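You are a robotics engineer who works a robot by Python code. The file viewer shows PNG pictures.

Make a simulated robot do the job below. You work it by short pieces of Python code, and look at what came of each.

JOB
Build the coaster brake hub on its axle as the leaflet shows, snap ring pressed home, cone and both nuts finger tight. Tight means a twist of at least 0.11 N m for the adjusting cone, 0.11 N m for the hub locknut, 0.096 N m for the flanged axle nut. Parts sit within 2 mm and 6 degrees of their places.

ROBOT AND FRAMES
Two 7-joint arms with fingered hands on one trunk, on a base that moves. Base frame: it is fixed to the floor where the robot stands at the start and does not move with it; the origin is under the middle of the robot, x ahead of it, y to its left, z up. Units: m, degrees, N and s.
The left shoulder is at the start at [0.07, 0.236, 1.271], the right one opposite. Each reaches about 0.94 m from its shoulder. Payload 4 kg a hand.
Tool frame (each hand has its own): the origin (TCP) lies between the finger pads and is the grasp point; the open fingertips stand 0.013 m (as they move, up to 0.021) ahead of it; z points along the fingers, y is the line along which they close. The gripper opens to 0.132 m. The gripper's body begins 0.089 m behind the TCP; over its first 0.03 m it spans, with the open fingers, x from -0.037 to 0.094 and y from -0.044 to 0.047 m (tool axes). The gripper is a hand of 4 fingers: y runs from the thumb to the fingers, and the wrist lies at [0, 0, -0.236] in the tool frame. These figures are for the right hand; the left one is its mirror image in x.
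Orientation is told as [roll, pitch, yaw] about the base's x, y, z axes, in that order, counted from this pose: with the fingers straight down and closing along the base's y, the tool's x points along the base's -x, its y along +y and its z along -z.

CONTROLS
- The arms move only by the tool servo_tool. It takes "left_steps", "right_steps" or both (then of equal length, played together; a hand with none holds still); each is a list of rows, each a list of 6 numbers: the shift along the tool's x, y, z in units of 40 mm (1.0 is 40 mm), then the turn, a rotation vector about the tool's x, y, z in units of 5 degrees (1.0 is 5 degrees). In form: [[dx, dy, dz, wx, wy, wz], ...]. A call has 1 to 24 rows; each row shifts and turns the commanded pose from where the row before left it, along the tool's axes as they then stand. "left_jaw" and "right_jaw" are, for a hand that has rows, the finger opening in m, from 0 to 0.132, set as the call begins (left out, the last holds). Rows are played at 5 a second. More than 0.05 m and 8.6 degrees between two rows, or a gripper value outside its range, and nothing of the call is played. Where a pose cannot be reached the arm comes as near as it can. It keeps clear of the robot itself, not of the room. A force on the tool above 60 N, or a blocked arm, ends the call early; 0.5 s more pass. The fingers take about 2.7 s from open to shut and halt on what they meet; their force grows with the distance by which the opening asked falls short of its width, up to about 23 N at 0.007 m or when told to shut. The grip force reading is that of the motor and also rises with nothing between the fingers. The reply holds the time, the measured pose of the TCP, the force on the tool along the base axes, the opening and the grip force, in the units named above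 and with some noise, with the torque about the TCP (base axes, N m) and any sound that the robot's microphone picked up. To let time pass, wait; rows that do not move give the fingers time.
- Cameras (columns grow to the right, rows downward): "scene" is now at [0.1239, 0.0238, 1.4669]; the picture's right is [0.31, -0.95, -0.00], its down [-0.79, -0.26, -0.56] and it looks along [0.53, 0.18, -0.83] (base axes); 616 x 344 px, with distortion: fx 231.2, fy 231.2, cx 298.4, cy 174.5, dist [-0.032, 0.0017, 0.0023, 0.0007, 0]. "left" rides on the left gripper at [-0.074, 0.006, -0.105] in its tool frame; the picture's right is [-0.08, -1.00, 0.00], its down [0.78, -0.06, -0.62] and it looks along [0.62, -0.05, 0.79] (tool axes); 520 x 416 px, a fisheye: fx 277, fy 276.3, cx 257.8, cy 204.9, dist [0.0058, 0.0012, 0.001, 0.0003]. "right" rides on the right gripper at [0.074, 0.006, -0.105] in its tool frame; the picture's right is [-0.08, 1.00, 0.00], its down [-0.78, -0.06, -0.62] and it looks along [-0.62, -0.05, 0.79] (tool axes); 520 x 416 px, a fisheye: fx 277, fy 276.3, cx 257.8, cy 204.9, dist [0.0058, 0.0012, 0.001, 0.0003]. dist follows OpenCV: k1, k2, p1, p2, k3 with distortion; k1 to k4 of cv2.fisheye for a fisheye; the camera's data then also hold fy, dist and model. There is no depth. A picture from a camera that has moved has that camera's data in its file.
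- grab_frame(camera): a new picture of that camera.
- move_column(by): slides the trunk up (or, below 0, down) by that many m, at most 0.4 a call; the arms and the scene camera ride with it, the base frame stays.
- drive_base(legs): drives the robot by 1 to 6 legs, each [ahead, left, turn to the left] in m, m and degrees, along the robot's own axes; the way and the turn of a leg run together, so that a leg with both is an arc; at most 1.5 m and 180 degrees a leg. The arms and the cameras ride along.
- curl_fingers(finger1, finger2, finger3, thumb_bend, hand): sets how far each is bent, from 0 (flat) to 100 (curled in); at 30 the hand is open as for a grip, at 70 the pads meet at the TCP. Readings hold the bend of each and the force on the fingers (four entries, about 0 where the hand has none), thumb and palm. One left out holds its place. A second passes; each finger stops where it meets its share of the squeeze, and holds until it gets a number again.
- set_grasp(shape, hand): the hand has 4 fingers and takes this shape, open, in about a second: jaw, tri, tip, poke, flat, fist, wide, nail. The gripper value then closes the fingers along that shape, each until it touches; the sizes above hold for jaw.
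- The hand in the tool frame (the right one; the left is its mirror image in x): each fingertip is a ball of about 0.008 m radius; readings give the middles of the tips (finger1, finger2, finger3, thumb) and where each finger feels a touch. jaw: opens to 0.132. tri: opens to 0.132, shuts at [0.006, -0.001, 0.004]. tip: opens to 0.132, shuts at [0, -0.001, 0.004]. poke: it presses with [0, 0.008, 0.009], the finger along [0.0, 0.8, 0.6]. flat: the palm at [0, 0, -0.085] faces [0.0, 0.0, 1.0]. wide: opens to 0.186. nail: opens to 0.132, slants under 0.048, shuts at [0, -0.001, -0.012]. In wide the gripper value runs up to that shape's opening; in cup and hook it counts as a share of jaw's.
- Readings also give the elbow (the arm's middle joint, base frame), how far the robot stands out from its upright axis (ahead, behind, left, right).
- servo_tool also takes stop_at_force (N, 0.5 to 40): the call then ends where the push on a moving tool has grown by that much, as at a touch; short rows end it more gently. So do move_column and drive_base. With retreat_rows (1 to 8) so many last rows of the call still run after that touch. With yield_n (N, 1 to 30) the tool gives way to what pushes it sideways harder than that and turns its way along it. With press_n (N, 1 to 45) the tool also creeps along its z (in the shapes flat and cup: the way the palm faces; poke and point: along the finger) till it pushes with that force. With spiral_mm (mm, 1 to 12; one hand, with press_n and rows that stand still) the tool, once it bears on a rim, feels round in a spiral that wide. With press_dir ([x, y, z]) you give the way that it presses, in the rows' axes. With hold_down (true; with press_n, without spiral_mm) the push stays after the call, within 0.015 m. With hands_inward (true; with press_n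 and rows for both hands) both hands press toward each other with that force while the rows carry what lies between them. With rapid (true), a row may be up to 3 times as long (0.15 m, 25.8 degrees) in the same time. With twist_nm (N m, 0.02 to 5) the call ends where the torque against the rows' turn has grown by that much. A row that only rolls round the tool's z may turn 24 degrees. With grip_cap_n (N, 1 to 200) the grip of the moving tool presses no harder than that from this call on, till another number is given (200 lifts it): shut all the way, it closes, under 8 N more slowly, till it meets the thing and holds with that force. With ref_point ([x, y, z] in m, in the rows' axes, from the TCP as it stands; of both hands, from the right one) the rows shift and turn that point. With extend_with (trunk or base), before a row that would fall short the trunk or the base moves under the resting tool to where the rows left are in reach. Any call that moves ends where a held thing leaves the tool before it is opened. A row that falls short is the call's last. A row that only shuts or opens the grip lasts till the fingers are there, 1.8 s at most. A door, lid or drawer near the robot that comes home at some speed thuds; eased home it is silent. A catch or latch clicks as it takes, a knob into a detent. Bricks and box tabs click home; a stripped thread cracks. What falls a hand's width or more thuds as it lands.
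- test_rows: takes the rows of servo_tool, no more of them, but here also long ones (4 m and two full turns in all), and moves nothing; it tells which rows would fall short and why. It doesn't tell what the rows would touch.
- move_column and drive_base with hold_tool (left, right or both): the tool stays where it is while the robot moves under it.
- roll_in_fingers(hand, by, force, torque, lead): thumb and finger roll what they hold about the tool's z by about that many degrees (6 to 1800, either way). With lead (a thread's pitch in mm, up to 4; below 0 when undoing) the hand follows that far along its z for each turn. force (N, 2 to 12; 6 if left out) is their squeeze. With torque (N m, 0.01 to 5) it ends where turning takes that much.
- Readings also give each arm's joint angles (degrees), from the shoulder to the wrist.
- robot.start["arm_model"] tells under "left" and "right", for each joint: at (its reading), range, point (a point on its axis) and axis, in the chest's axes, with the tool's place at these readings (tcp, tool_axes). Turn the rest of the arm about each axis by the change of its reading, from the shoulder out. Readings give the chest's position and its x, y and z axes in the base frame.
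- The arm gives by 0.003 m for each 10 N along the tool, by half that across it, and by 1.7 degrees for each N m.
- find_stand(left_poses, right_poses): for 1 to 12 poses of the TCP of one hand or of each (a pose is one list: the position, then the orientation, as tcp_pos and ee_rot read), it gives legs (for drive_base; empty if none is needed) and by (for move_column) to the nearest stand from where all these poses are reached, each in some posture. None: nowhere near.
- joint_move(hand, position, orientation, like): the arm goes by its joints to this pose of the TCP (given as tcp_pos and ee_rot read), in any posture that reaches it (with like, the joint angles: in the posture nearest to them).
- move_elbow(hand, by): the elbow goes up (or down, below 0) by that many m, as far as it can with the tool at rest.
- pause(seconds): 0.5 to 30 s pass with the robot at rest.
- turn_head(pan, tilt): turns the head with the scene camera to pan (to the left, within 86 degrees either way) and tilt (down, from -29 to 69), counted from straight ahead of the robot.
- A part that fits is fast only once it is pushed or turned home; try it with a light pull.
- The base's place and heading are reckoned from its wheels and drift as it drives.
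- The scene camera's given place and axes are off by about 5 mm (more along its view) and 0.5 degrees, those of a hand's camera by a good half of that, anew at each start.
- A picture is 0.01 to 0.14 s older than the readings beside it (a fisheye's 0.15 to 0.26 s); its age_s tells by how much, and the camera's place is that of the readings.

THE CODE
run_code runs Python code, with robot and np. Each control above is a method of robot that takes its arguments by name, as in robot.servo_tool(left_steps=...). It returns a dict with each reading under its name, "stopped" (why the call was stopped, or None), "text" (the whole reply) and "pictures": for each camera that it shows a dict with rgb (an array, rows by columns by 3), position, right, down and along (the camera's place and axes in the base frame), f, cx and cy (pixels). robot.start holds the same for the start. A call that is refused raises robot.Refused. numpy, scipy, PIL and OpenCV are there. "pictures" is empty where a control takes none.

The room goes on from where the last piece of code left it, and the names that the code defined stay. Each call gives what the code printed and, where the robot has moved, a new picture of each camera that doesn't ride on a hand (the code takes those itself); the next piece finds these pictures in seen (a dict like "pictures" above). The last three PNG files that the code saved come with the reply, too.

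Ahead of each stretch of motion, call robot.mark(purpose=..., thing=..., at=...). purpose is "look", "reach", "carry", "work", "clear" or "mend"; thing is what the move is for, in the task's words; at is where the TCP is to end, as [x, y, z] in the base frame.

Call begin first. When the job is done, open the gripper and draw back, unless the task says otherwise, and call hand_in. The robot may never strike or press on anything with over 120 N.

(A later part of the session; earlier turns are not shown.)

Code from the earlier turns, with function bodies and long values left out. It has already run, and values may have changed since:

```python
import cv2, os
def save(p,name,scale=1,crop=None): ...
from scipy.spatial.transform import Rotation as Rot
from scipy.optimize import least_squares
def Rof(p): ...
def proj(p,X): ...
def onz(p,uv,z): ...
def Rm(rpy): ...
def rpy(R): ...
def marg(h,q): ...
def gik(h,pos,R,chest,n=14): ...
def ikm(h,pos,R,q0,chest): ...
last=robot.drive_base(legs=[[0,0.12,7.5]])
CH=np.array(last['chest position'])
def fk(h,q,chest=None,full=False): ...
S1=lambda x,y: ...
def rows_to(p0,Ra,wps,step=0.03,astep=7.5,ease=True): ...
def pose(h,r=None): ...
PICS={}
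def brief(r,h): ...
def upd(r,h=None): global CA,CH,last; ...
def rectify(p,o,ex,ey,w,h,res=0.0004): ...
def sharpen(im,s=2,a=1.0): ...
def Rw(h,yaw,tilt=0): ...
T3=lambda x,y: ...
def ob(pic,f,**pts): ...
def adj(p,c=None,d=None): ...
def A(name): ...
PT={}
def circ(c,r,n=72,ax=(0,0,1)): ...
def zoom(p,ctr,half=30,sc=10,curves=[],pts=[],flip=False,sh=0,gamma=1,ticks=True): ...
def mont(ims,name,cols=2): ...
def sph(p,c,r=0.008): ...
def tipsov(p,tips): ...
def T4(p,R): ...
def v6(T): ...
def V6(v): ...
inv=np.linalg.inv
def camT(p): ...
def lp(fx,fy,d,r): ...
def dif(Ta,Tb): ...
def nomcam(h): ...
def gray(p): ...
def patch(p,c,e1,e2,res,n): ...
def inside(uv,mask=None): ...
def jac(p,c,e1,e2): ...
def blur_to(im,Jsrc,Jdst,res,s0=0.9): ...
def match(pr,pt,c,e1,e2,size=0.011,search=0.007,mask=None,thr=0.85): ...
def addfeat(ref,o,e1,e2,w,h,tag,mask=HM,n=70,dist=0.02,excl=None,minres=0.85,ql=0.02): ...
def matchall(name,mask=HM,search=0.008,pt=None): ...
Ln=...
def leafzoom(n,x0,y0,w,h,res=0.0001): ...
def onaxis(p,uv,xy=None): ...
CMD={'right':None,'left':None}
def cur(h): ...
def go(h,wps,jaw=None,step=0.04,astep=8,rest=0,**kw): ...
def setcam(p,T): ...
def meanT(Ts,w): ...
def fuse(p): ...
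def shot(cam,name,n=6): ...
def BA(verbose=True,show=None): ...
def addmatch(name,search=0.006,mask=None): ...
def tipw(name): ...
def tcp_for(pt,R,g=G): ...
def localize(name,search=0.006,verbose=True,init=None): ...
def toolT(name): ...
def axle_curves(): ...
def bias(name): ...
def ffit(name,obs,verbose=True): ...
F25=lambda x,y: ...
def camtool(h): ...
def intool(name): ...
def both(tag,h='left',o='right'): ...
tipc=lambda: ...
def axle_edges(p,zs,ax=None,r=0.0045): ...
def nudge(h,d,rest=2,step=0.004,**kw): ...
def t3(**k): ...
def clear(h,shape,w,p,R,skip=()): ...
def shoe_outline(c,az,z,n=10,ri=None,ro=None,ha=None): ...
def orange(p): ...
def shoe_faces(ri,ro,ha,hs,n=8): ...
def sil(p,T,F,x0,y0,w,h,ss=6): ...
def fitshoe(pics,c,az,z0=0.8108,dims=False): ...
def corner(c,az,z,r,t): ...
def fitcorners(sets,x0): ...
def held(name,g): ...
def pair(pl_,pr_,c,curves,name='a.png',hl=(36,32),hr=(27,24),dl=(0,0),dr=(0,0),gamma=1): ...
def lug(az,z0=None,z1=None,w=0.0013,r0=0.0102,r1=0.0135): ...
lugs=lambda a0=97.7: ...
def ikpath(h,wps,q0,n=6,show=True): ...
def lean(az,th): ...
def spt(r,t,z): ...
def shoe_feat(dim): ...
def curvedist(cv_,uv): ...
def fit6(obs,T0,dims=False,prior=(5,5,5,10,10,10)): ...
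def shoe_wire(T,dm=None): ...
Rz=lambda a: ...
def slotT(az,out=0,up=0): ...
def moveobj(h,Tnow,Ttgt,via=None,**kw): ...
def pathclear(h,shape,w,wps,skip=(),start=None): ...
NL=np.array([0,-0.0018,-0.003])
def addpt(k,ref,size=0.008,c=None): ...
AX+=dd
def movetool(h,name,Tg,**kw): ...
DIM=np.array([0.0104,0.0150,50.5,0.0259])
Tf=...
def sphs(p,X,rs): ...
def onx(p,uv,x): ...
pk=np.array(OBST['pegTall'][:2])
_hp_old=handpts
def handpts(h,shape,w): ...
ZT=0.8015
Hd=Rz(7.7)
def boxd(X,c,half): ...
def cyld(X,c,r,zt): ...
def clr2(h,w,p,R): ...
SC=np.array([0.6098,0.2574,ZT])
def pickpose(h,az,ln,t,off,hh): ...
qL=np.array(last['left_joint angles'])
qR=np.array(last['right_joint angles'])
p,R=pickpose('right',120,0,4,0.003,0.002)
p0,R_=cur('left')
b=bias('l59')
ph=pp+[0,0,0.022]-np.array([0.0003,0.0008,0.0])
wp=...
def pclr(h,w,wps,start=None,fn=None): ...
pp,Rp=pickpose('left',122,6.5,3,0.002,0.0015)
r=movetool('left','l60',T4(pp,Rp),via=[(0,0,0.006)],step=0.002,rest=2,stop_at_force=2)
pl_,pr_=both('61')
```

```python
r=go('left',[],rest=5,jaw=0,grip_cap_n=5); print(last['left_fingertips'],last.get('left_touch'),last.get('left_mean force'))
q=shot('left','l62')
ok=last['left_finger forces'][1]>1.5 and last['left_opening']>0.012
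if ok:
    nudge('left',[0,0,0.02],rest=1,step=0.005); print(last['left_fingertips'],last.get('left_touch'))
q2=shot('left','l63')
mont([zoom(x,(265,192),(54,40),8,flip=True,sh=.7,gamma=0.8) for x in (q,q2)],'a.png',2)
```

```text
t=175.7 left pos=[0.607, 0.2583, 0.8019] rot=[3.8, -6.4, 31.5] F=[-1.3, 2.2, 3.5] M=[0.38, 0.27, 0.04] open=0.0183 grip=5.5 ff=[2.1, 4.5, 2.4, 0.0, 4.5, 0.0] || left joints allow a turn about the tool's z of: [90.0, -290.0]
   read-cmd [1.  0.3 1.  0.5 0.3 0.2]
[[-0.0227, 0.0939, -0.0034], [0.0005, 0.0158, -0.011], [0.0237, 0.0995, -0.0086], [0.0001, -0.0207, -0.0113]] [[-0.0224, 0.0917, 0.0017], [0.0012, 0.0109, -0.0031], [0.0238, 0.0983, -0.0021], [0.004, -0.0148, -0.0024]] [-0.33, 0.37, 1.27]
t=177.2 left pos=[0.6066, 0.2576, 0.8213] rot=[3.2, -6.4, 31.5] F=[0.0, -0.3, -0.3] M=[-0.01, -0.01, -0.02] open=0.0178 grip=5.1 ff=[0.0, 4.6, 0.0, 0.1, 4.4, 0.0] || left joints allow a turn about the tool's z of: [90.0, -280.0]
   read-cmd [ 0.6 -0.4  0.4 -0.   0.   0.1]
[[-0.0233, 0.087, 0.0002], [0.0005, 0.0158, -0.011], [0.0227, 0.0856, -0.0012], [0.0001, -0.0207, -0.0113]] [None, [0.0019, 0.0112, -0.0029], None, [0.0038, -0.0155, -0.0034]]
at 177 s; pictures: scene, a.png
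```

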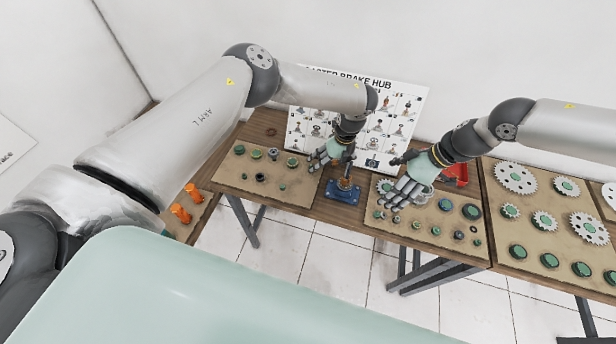

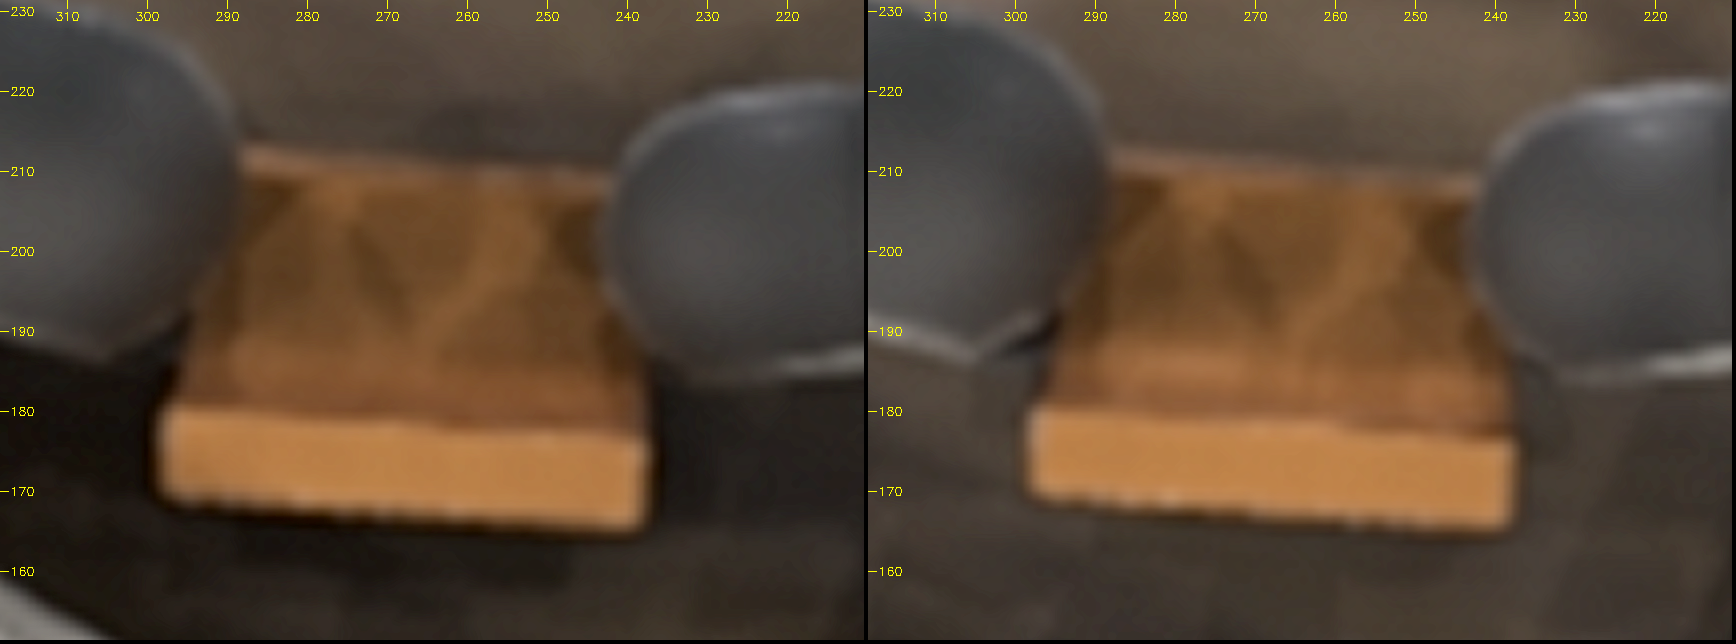

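```python
G0=inv(toolT('l61'))@Tf
pt_=intool('l63')
GL,dm=fit6([(pt_,[('to+',(298,169.3)),('bo+',(237.7,165.5)),('ti+',(298,180.5)),('bi+',(237.7,176.7)),('vo-',(285,212.5)),('vo-',(245,209.5)),('vi-',(285,209.5)),('vi-',(245,206.7))])],G0,prior=(1,2,1,3,3,10))
print(GL.round(4)); print('nail in shoe frame',(inv(GL)@np.r_[0,-0.0152,-0.003,1])[:3],(inv(GL)@np.r_[0,0.011,-0.003,1])[:3],'thumb ball',(inv(GL)@np.r_[0.0001,-0.0207,-0.0113,1])[:3])
mont([zoom(pt_,(265,192),(54,40),12,[shoe_wire(GL)],flip=True,sh=.7,gamma=0.8)],'a.png',1)
qR=np.array(last['right_joint angles'])
for dz in (-0.08,0,0.08):
  for tl in (12,17,22):
    q,e=ikm('right',np.array([0.532,0.2,0.888]),Rw('right',210,tl),[101,-8,-127,66,-66,32,-136],CH+[0,0,dz]); print(dz,tl,q.round(),round(e,1),marg('right',q).min().round())
```

```text
fit [-0.17 -0.23  0.49 -0.64  0.47  4.87] rms px 0.34 sd [0.71 0.4  0.33 1.39 2.4  1.15]
[[ 0.0427 -0.9987 -0.0275 -0.0037]
 [-0.0361  0.0259 -0.999   0.0122]
 [ 0.9984  0.0436 -0.0349 -0.0148]
 [ 0.      0.      0.      1.    ]]
nail in shoe frame [ 0.013  -0.0039  0.0268] [ 0.012  -0.0032  0.0007] thumb ball [ 0.0049 -0.0045  0.0326]
-0.08 12 [ 111.   -9. -130.   68.  -67.   43. -136.] 0.0 14.0
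-0.08 17 [ 109.  -16. -136.   58.  -71.   53. -143.] 0.1 7.0
-0.08 22 [ 107.  -23. -147.   49.  -72.   66. -149.] 1.6 0.0
0 12 [ 100.  -10. -129.   62.  -67.   35. -139.] 0.0 13.0
0 17 [  98.  -17. -135.   50.  -71.   45. -146.] 0.1 6.0
0 22 [  96.  -23. -147.   43.  -70.   59. -148.] 3.7 0.0
0.08 12 [  88.  -13. -129.   50.  -68.   29. -145.] 0.0 10.0
0.08 17 [  85.  -21. -141.   35.  -70.   44. -150.] 0.4 2.0
0.08 22 [  85.  -23. -147.   34.  -68.   51. -149.] 10.6 0.0
at 177 s; pictures: a.png
```

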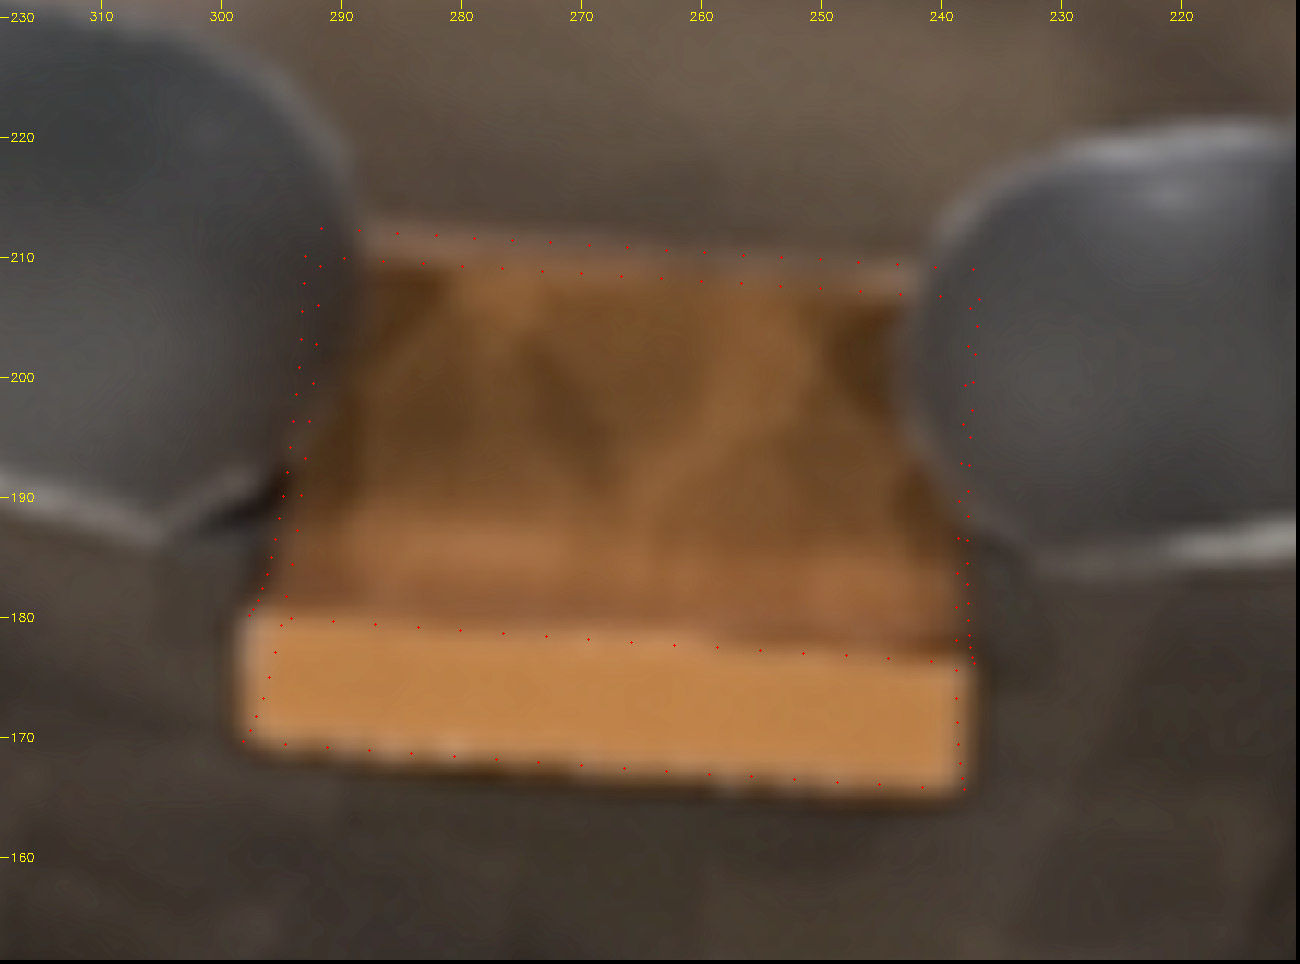

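```python
for u in [(295,191.5),(304,187),(237,186.5),(233,184.5)]: print(onz(pt_,u,-0.003).round(4))
REL=16
Rrel=Rz(37.7).T@Rw('right',210,REL)
GT=T4(tcp_for([0.00954+0.0023,0,0.0259-0.0035],Rrel,np.array([0,-0.0021,-0.003])),Rrel)   # taker in shoe frame
qL=np.array(last['left_joint angles'])
def ho(pos,azz,dn):
    z=Rz(azz)@np.array([np.cos(np.radians(dn)),0,-np.sin(np.radians(dn))]); x=Rz(azz)@np.array([0,-1.,0]); y=np.cross(z,x)
    TL=T4(pos,np.c_[x,y,z]); return TL,TL@GL@GT
for azz in (-82,-65,-50):
  for dn in (10,25):
    TL,TR=ho(np.array([0.50,0.335,0.965]),azz,dn)
    q,e=ikpath('left',[cur('left'),(np.array([0.58,0.3,0.95]),Rp),(TL[:3,3],TL[:3,:3])],qL,show=False)
    q2,e2=ikpath('right',[cur('right'),(TR[:3,3]+[0,-0.1,0.08],TR[:3,:3]),(TR[:3,3],TR[:3,:3])],qR,show=False)
    print(azz,dn,rpy(TL[:3,:3]).round(),q.round(),round(e,1),marg('left',q).min().round(),'|',TR[:3,3].round(3),rpy(TR[:3,:3]).round(),q2.round(),round(e2,1),marg('right',q2).min().round(),clear('left','nail',0.018,TL[:3,3],TL[:3,:3]),clear('right','nail',0.032,TR[:3,3],TR[:3,:3]))
```

```text
[-0.0022 -0.0148 -0.003 ]
[-0.0051 -0.0186 -0.003 ]
[-0.0028  0.0123 -0.003 ]
[-0.0037  0.0141 -0.003 ]
-82 10 [-80.   0.   8.] [  58.   59.  -83.   88.  -22.   55. -135.] 0.0 37.0 | [0.501 0.338 0.973] [  2. -24.  95.] [ 101.    4. -108.   83.  -50.   17.   -3.] 0.0 27.0 (0.036, 'retA') (0.057, 'axle')
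-82 25 [-65.   0.   8.] [  71.   61.  -91.   95.  -32.   43. -134.] 0.0 38.0 | [0.502 0.336 0.974] [  3. -39.  94.] [  92.   16. -102.   90.  -41.   12.   -9.] 0.0 39.0 (0.044, 'retA') (0.022, 'axle')
-65 10 [-80.   0.  25.] [  24.   62.  -45.  102.  -25.   34. -135.] 0.0 37.0 | [0.5   0.339 0.973] [  2. -24. 112.] [ 101.    0. -110.   74.  -51.   28.  -22.] 0.0 23.0 (0.039, 'retA') (0.061, 'axle')
-65 25 [-65.   0.  25.] [  47.   68.  -66.  108.  -28.   23. -126.] 0.0 36.0 | [0.501 0.337 0.974] [  3. -39. 111.] [  94.   10. -105.   78.  -43.   30.  -26.] 0.0 33.0 (0.045, 'pegLow') (0.029, 'axle')
-50 10 [-80.  -0.  40.] [   7.   62.  -33.  113.  -14.   17. -132.] 0.0 31.0 | [0.499 0.339 0.973] [  2. -24. 127.] [ 102.   -5. -114.   66.  -53.   39.  -39.] 0.0 18.0 (0.044, 'pegLow') (0.075, 'axle')
-50 25 [-65.   0.  40.] [  25.   68.  -46.  118.  -23.    4. -121.] 0.0 26.0 | [0.501 0.337 0.974] [  3. -39. 126.] [  96.    2. -111.   64.  -46.   46.  -42.] 0.0 25.0 (0.046, 'pegLow') (0.053, 'axle')
at 177 s; pictures: none, as the robot has not moved
```

```python
def rows2(wl,wr,step=0.04,astep=8,rest=0,dl=0,dr=0):
    a=[[0.]*6]*dl+rows_to(*cur('left'),wl,step,astep); b=[[0.]*6]*dr+rows_to(*cur('right'),wr,step,astep); n=max(len(a),len(b))+rest
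    return a+[[0.]*6]*(n-len(a)),b+[[0.]*6]*(n-len(b))
def go2(wl,wr,jl=None,jr=None,step=0.04,astep=8,rest=0,dl=0,dr=0,**kw):
    a,b=rows2(wl,wr,step,astep,rest,dl,dr); C={h:T4(*(w[-1][:2] if w else cur(h))) for h,w in (('left',wl),('right',wr))}
    while a:
        k=dict(left_steps=a[:24],right_steps=b[:24]); a,b=a[24:],b[24:]
        if jl is not None: k['left_jaw']=float(jl)
        if jr is not None: k['right_jaw']=float(jr)
        r=upd(robot.servo_tool(**k,**kw),('left','right'))
        if r['stopped']: break
    for h in C:
        CMD[h]=None if r['stopped'] else C[h]
        if not r['stopped']: print('   read-cmd',h,dif(T4(*pose(h)),CMD[h]).round(1))
    return r
TL,TR=ho(np.array([0.50,0.335,0.965]),-65,15); up=-TR[:3,2]
pL,RL=cur('left'); pR,RR=cur('right')
Rmid=Rot.from_rotvec(0.45*Rot.from_matrix(TL[:3,:3]@RL.T).as_rotvec()).as_matrix()@RL
wl=[(pL+[-0.004,0.004,0.05],RL,0.025),(np.array([0.565,0.30,0.945]),Rmid,0.03),(TL[:3,3],TL[:3,:3],0.02)]
wr=[(pR+[0,0.01,0.09],Rw('right',94,25),0.025),(np.array([0.52,0.22,1.03]),Rw('right',100,27),0.025),(TR[:3,3]+up*0.03+[0,-0.012,0],TR[:3,:3],0.02)]
print(pathclear('left','nail',0.018,wl),pathclear('right','nail',0.06,wr)); pclr('left',0.018,wl)
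a,b=rows2(wl,wr+[(TR[:3,3],TR[:3,:3],0.02)],dr=2); print(len(a))
print(robot.test_rows(left_steps=a,right_steps=b)['text'])
```

```text
[(0.011, 'pegTall'), (0.048, 'axle'), (0.04, 'pegLow')] [(0.11, 'axle'), (0.066, 'axle'), (0.068, 'axle')]
{'leaf': 20.4, 'arm': 5.7, 'peg': 13.8, 'ret': 20.4}
{}
{}
19
every row is in reach
left fingertips at the last pose, as now bent (base frame): [[0.512, 0.364, 0.882], [0.495, 0.347, 0.953], [0.471, 0.344, 0.883], [0.498, 0.339, 0.989]]
right fingertips at the last pose, as now bent (base frame): [[0.44, 0.292, 0.963], [0.432, 0.311, 0.974], [0.425, 0.329, 0.985], [0.569, 0.368, 0.97]]
at 177 s; pictures: scene
```

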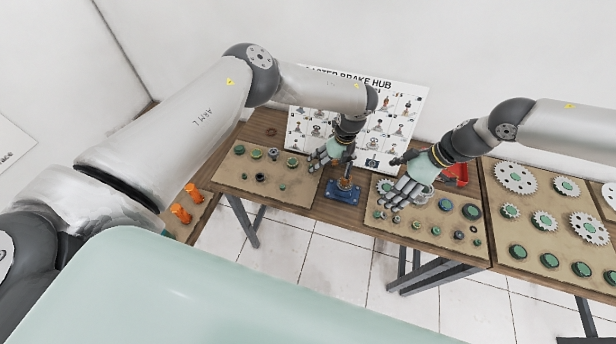

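```python
robot.mark(purpose='mend',thing='fallen brake shoe',at=list(map(float,TR[:3,3])))
upd(robot.set_grasp(shape='nail',hand='right'),'right')
go2(wl,wr,jr=0.036,dr=2,rest=2); print(last.get('left_touch'),last['right_fingertips'])
ql=shot('left','l64'); qr=shot('right','r64')
mont([cv2.resize(x['rgb'],None,fx=1.8,fy=1.8,interpolation=cv2.INTER_CUBIC)[::-1,::-1] for x in (ql,qr)],'b.png')
```

```text
t=178.1 right pos=[0.5346, 0.0735, 0.9277] rot=[0.1, -24.1, 97.5] F=[0.2, -0.4, 0.6] M=[0.03, 0.0, 0.01] open=0.1321 grip=0.0 ff=[0.1, 0.0, 0.0, 0.1, 0.0, 0.1] 
t=182.9 left pos=[0.5031, 0.3347, 0.9653] rot=[-74.9, 0.3, 25.2] F=[0.4, 0.2, 0.6] M=[-0.01, 0.01, 0.01] open=0.0178 grip=5.1 ff=[0.1, 4.5, 0.0, 0.0, 4.3, 0.1] || left joints allow a turn about the tool's z of: [60.0, -300.0] | right joints allow a turn about the tool's z of: [210.0, -180.0]
t=182.9 right pos=[0.5089, 0.3113, 1.0017] rot=[2.4, -28.9, 111.4] F=[-0.1, 0.4, -0.3] M=[0.01, -0.04, 0.02] open=0.0358 grip=0.0 ff=[0.0, 0.0, 0.0, 0.0, 0.1, 0.0] || left joints allow a turn about the tool's z of: [60.0, -300.0] | right joints allow a turn about the tool's z of: [210.0, -180.0]
   read-cmd left [ 3.1 -0.3  0.3 -0.   0.3  0.2]
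   read-cmd right [ 1.9 -1.7  1.8 -0.   0.  -0.4]
[None, [0.0012, 0.0115, -0.003], None, [0.0038, -0.0153, -0.0031]] [[0.0242, 0.1029, -0.0127], [-0.0005, 0.0263, -0.0108], [-0.0231, 0.1036, -0.0136], [-0.0004, -0.0285, -0.0123]]
at 183 s; pictures: scene, b.png
```

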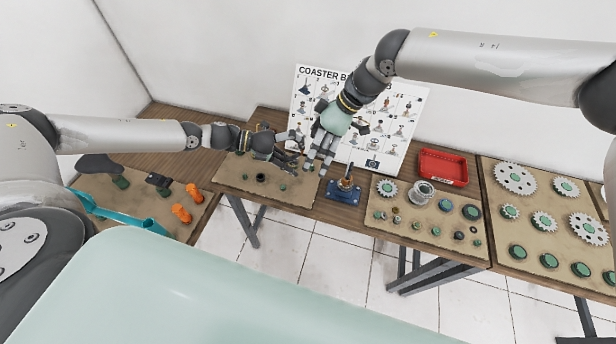

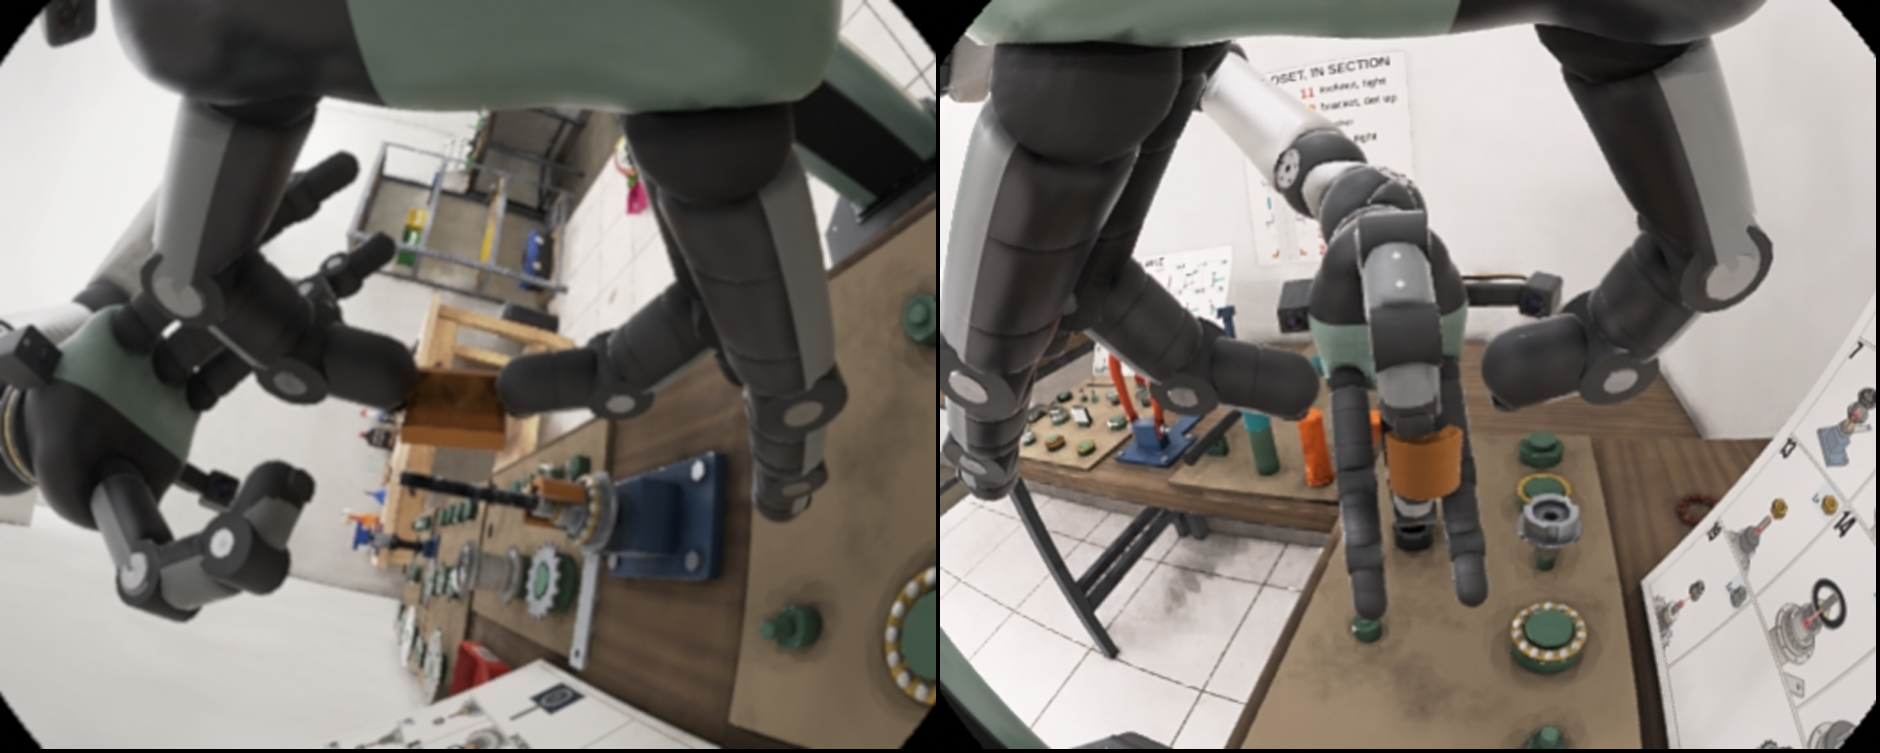

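```python
def relview(nl,nr,d=np.zeros(3),name='a.png'):
    Tl=PICS[nl]['cmd']; Tr=PICS[nr]['cmd']; X=inv(Tr)@Tl; X=X.copy(); X[:3,3]+=d     # left tool in right tool
    a,b=intool(nl),intool(nr); Xi=inv(X)
    tr=PICS[nr]['tips'][[1,3]]@Xi[:3,:3].T+Xi[:3,3]; tl=PICS[nl]['tips'][[3]]@X[:3,:3].T+X[:3,3]
    S=X@GL
    mont([zoom(a,proj(a,tr.mean(0)*.7),(62,62),7,[shoe_wire(GL),sphs(a,tr,[0.0072,0.0087])],flip=True,sh=.7,gamma=.6),zoom(b,proj(b,(S@[0.01,0,0.026,1])[:3]),(48,48),9,[shoe_wire(S),sphs(b,tl,[0.0087])],flip=True,sh=.7,gamma=.6)],name)
    return X
X=relview('l64','r64')
```

```text
at 183 s; pictures: a.png
```

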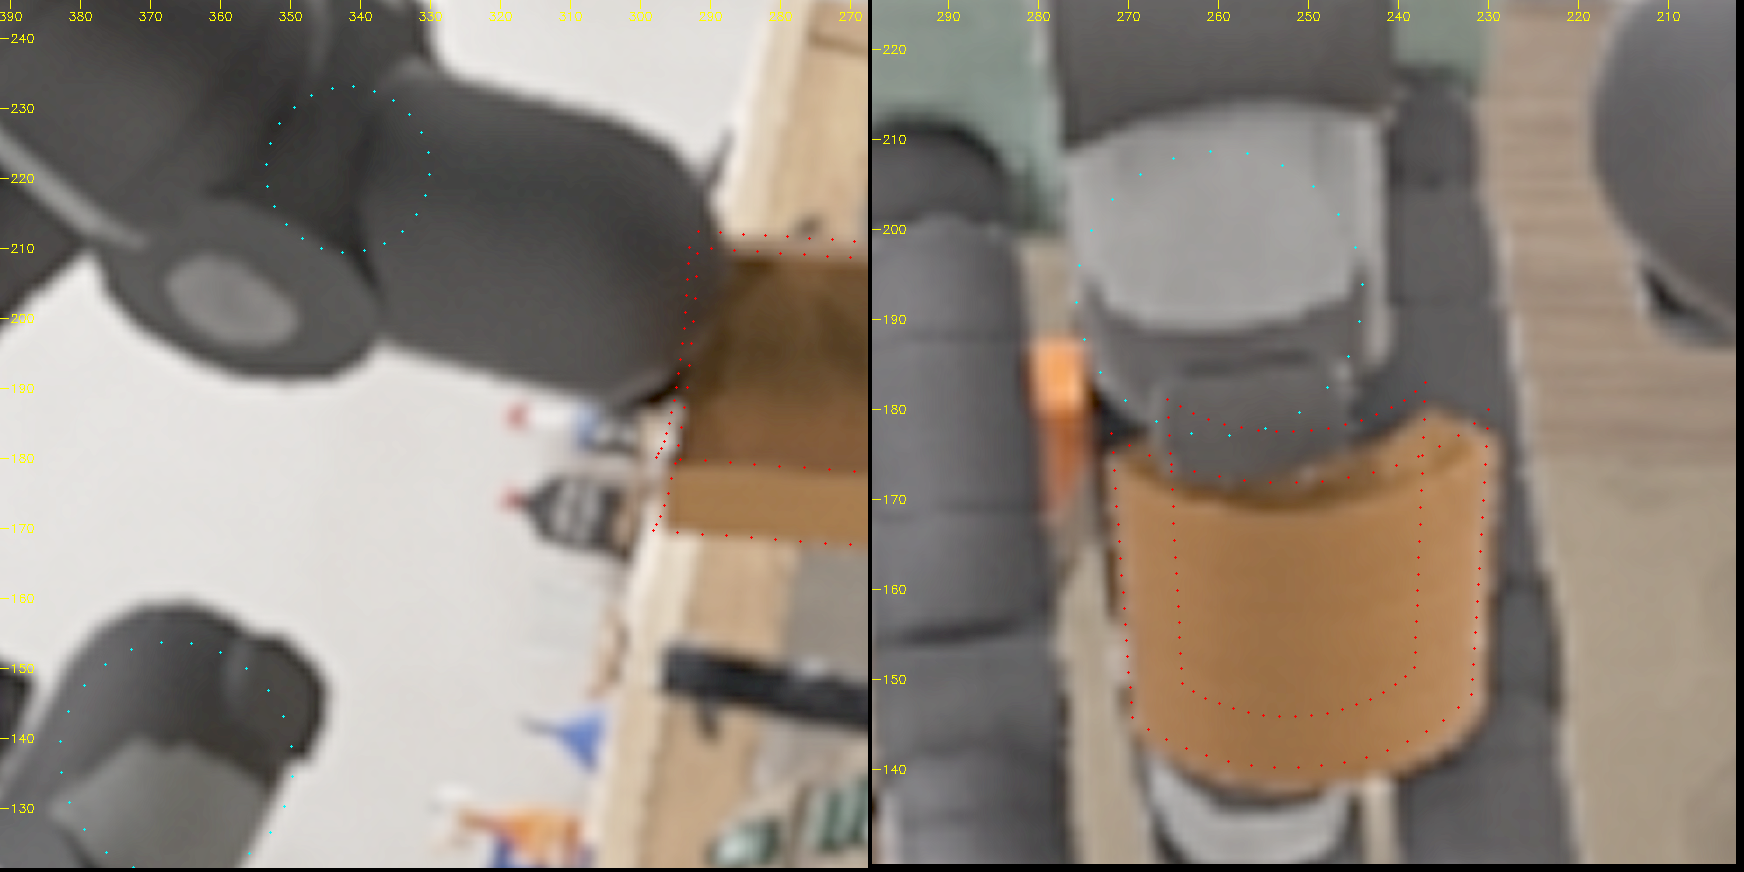

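```python
GL[:3,3]+=[0,0.0004,0]
def relfit(nl,nr,so,thumb=None,X0=None):
    a,b=intool(nl),intool(nr); X0=inv(PICS[nr]['cmd'])@PICS[nl]['cmd'] if X0 is None else X0; F=shoe_feat(DIM)
    def f(x):
        X=X0.copy(); X[:3,3]+=x[:3]*1e-3; S=X@GL@T4([0.011,0,0.013],np.eye(3))@V6(np.r_[0,0,0,x[3:]])@T4([-0.011,0,-0.013],np.eye(3)); r=[]
        for k,uv in so:
            u=proj(b,F[k]@S[:3,:3].T+S[:3,3]); r+=list(u[0]-uv) if len(u)==1 else [curvedist(u,np.array(uv))]
        if thumb is not None: r+=list((proj(a,(inv(X)@np.r_[PICS[nr]['tips'][3],1])[:3])-thumb)*0.6)
        f.S=S; f.X=X
        return np.r_[np.array(r)/0.5,x[:3]/3,x[3:]/1.5]
    s=least_squares(f,np.zeros(6)); f(s.x); print('rel',s.x.round(2),'rms',(s.fun[:-6].std()*.5).round(2)); return f.S,f.X
S,X=relfit('l64','r64',[('to+',(229.5,177.7)),('to-',(272,175)),('bo+',(231,145.5)),('bo-',(270,143)),('to',(252,169.3)),('bo',(252,137.5))],thumb=(365.3,143))
C=T4(*cur('right')); Tg=C@S@GT; print(dif(Tg,TR).round(1))
upv=-Tg[:3,2]; outv=(C@S)[:3,0]
go('right',[(Tg[:3,3]+upv*0.015+outv*0.004,Tg[:3,:3],0.01),(Tg[:3,3]+upv*0.003+outv*0.001,Tg[:3,:3],0.005)],rest=2)
ql=shot('left','l65'); qr=shot('right','r65')
X=relview('l65','r65',X[:3,3]-(inv(PICS['r64']['cmd'])@PICS['l64']['cmd'])[:3,3])
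```

```text
rel [ 3.17  0.04 -3.12  0.05  0.04  0.02] rms 0.6
[ 1.6 -3.9  0.8  0.1 -0.   0. ]
t=184.4 right pos=[0.5033, 0.3317, 0.9782] rot=[2.4, -28.9, 111.3] F=[0.1, -0.2, -0.5] M=[0.0, -0.02, -0.01] open=0.0358 grip=0.1 ff=[0.1, 0.1, 0.0, 0.0, 0.1, 0.0] || right joints allow a turn about the tool's z of: [210.0, -180.0]
   read-cmd [ 0.1 -0.2  1.3 -0.1  0.  -0.5]
at 184 s; pictures: scene, a.png
```

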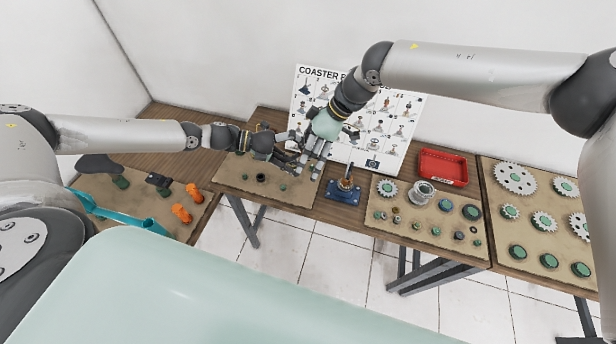

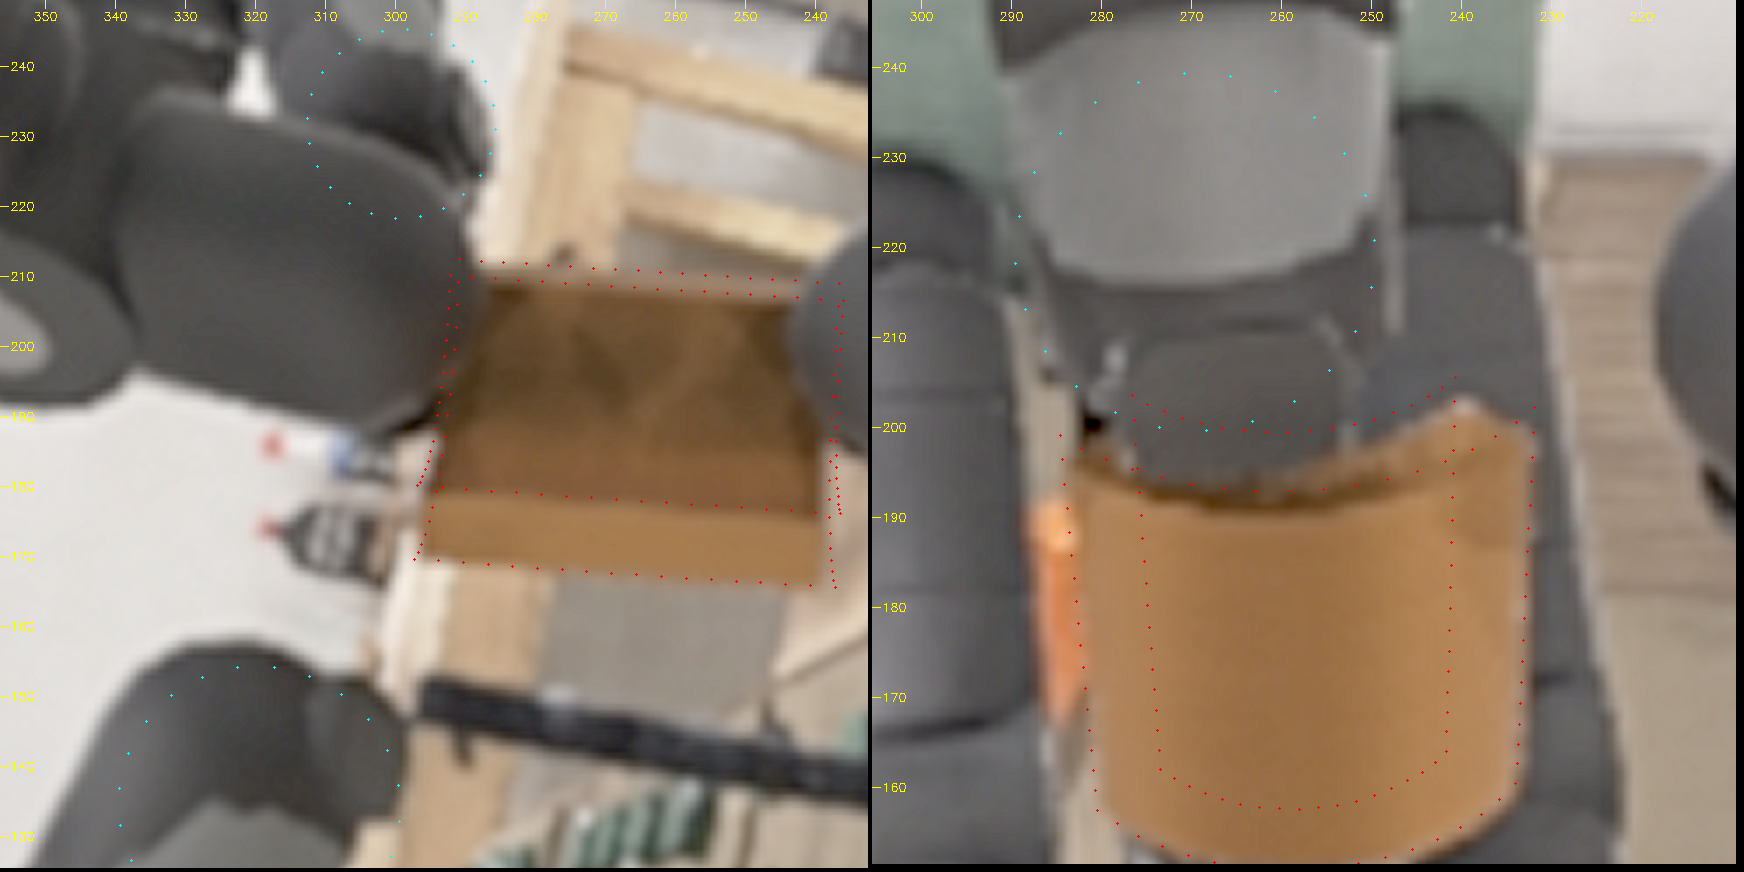

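```python
S,X=relfit('l65','r65',[('to+',(232.3,199)),('to-',(283,196)),('to',(260,189.7)),('ti+',(240,202.5)),('bo+',(233,160)),('bo-',(280.5,156.5))],thumb=(320.5,137.3),X0=X)
print('tool in shoe frame vs plan',dif(inv(S),GT).round(1))
a=intool('l65'); Xi=inv(X); ty=PICS['r65']['tips'][3][1]
nail=np.array([[x,ty+y,-0.003,1] for x in np.linspace(-.0055,.0055,8) for y in (-0.004,0.0057)])@Xi.T
tr=PICS['r65']['tips'][[1,3]]@Xi[:3,:3].T+Xi[:3,3]
mont([zoom(a,(315,150),(50,45),10,[sphs(a,tr,[0.0075,0.0093]),nail[:,:3],shoe_wire(GL)],flip=True,sh=.7,gamma=.6)],'a.png',1)
```

```text
rel [ 0.85 -0.25  0.54  0.04  2.4   0.26] rms 0.64
tool in shoe frame vs plan [ 0.7 -0.3  3.7  0.  -2.4 -0.2]
at 184 s; pictures: a.png
```

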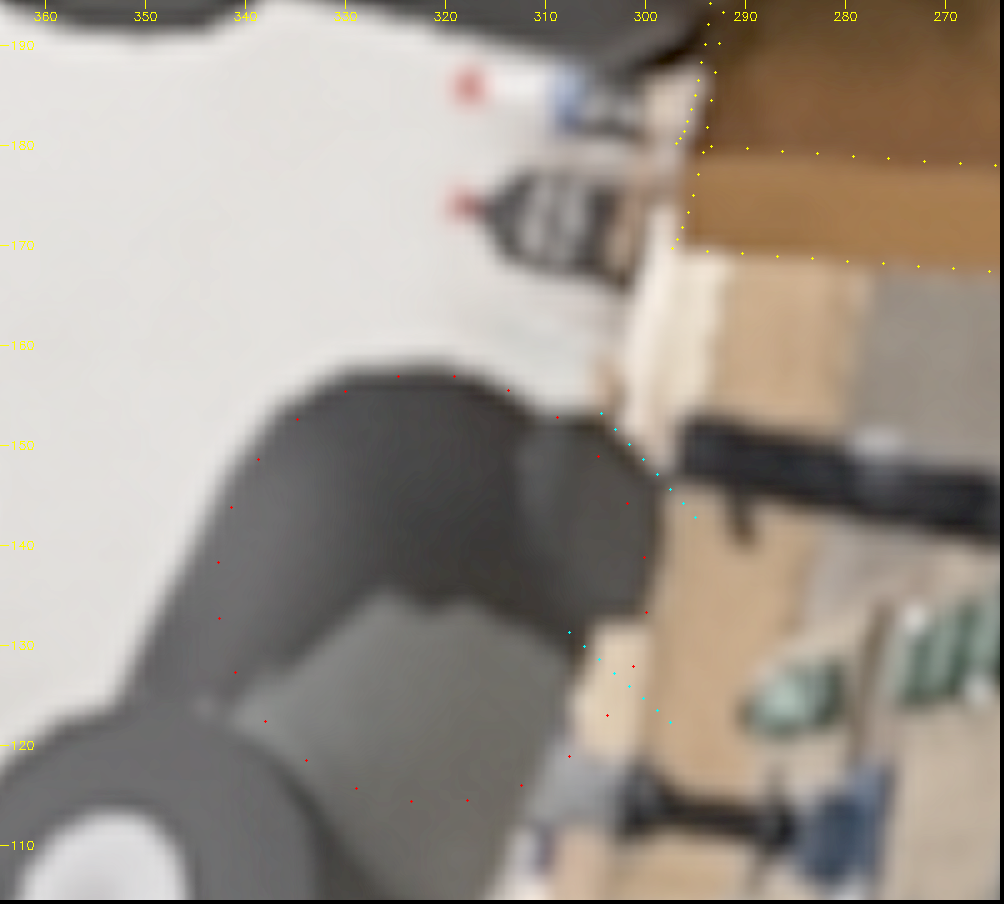

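```python
C=T4(*cur('right')); Rsw=(C@X@GL)[:3,:3]
nudge('right',Rsw@np.array([-0.0012,0.0003,-0.0037]),rest=2,step=0.002)
Xp=inv(T4(*cur('right')))@C@X
ql=shot('left','l66'); qr=shot('right','r66')
def relview2(nl,nr,X,name='a.png'):
    a,b=intool(nl),intool(nr); Xi=inv(X); tp=PICS[nr]['tips']; ty=tp[3][1]
    nail=np.array([[x,ty+y,-0.003,1] for x in np.linspace(-.0055,.0055,8) for y in (0.0057,)])@Xi.T
    tr=tp[[1,3]]@Xi[:3,:3].T+Xi[:3,3]; S=X@GL
    mont([zoom(a,(290,185),(54,54),8,[shoe_wire(GL),sphs(a,tr,[0.0075,0.0093]),nail[:,:3]],flip=True,sh=.7,gamma=.6),zoom(b,(260,190),(54,48),8,[shoe_wire(S)],flip=True,sh=.7,gamma=.6)],name)
relview2('l66','r66',Xp)
```

```text
t=185.3 right pos=[0.5018, 0.3336, 0.9742] rot=[2.4, -28.9, 111.4] F=[-0.2, -0.5, 0.2] M=[0.03, 0.04, 0.01] open=0.0358 grip=0.1 ff=[0.0, 0.0, 0.0, 0.0, 0.1, 0.1] || right joints allow a turn about the tool's z of: [210.0, -180.0]
   read-cmd [-0.7 -0.2  0.6 -0.1  0.  -0.4]
at 185 s; pictures: scene, a.png
```

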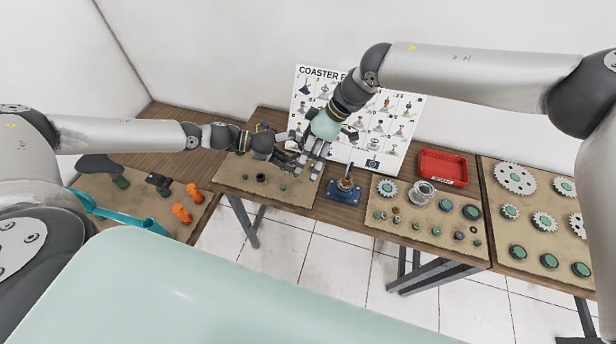

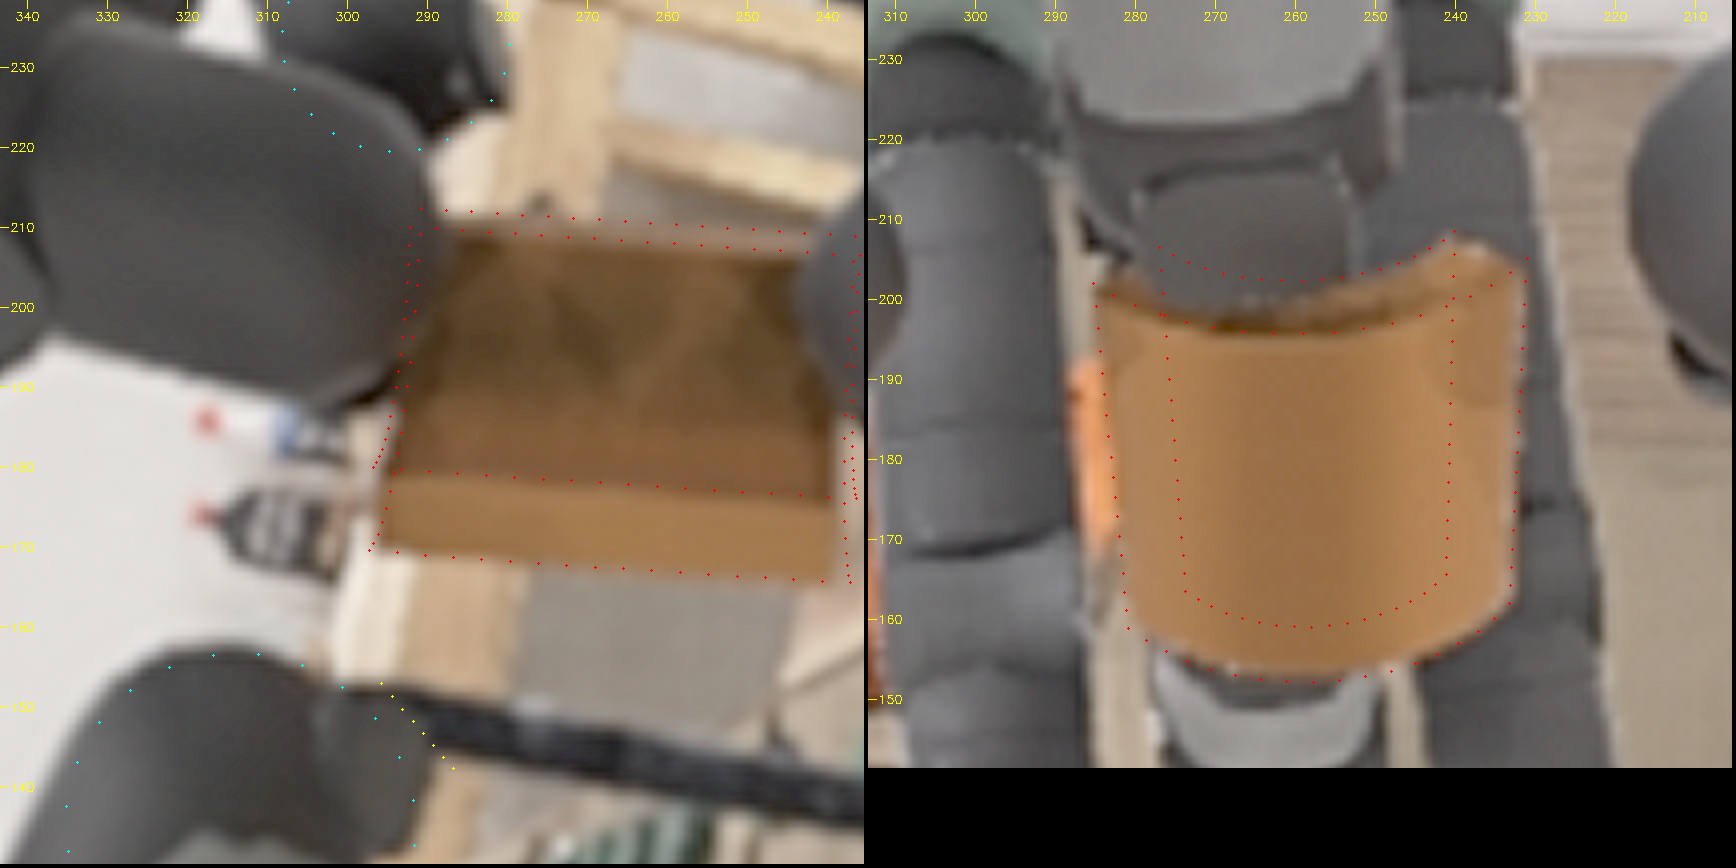

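```python
r=go('right',[],rest=5,jaw=0,grip_cap_n=5); print(last['right_fingertips'],last.get('right_touch'),last.get('right_mean force'),last.get('left_touch'),last['left_finger forces'])
ql=shot('left','l67'); qr=shot('right','r67')
relview2('l67','r67',Xp)
```

```text
t=187.4 right pos=[0.5033, 0.3331, 0.9756] rot=[2.4, -28.9, 111.4] F=[-3.2, -1.9, 1.0] M=[0.01, 0.0, 0.06] open=0.01 grip=5.2 ff=[0.1, 0.0, 0.0, 0.0, 0.1, 0.0] STOPPED: stopped in row 3 (right hand): the held thing left the tool; the commanded pose is now the measured one || right joints allow a turn about the tool's z of: [210.0, -180.0] | stopped in row 3 (right hand): the held thing left the tool; the commanded pose is now the measured one
[[0.023, 0.0897, -0.0019], [0.0005, 0.0109, -0.0109], [-0.0239, 0.0885, -0.0024], [-0.0001, -0.0156, -0.0141]] [None, [-0.0042, 0.0051, -0.0049], None, None] [-0.17, -0.14, 0.21] [None, [0.0024, 0.0107, -0.0032], None, [0.0036, -0.0162, -0.0031]] [0.1, 4.7, 0.0, 0.1, 0.0, 0.0]
at 188 s; pictures: scene, a.png
```

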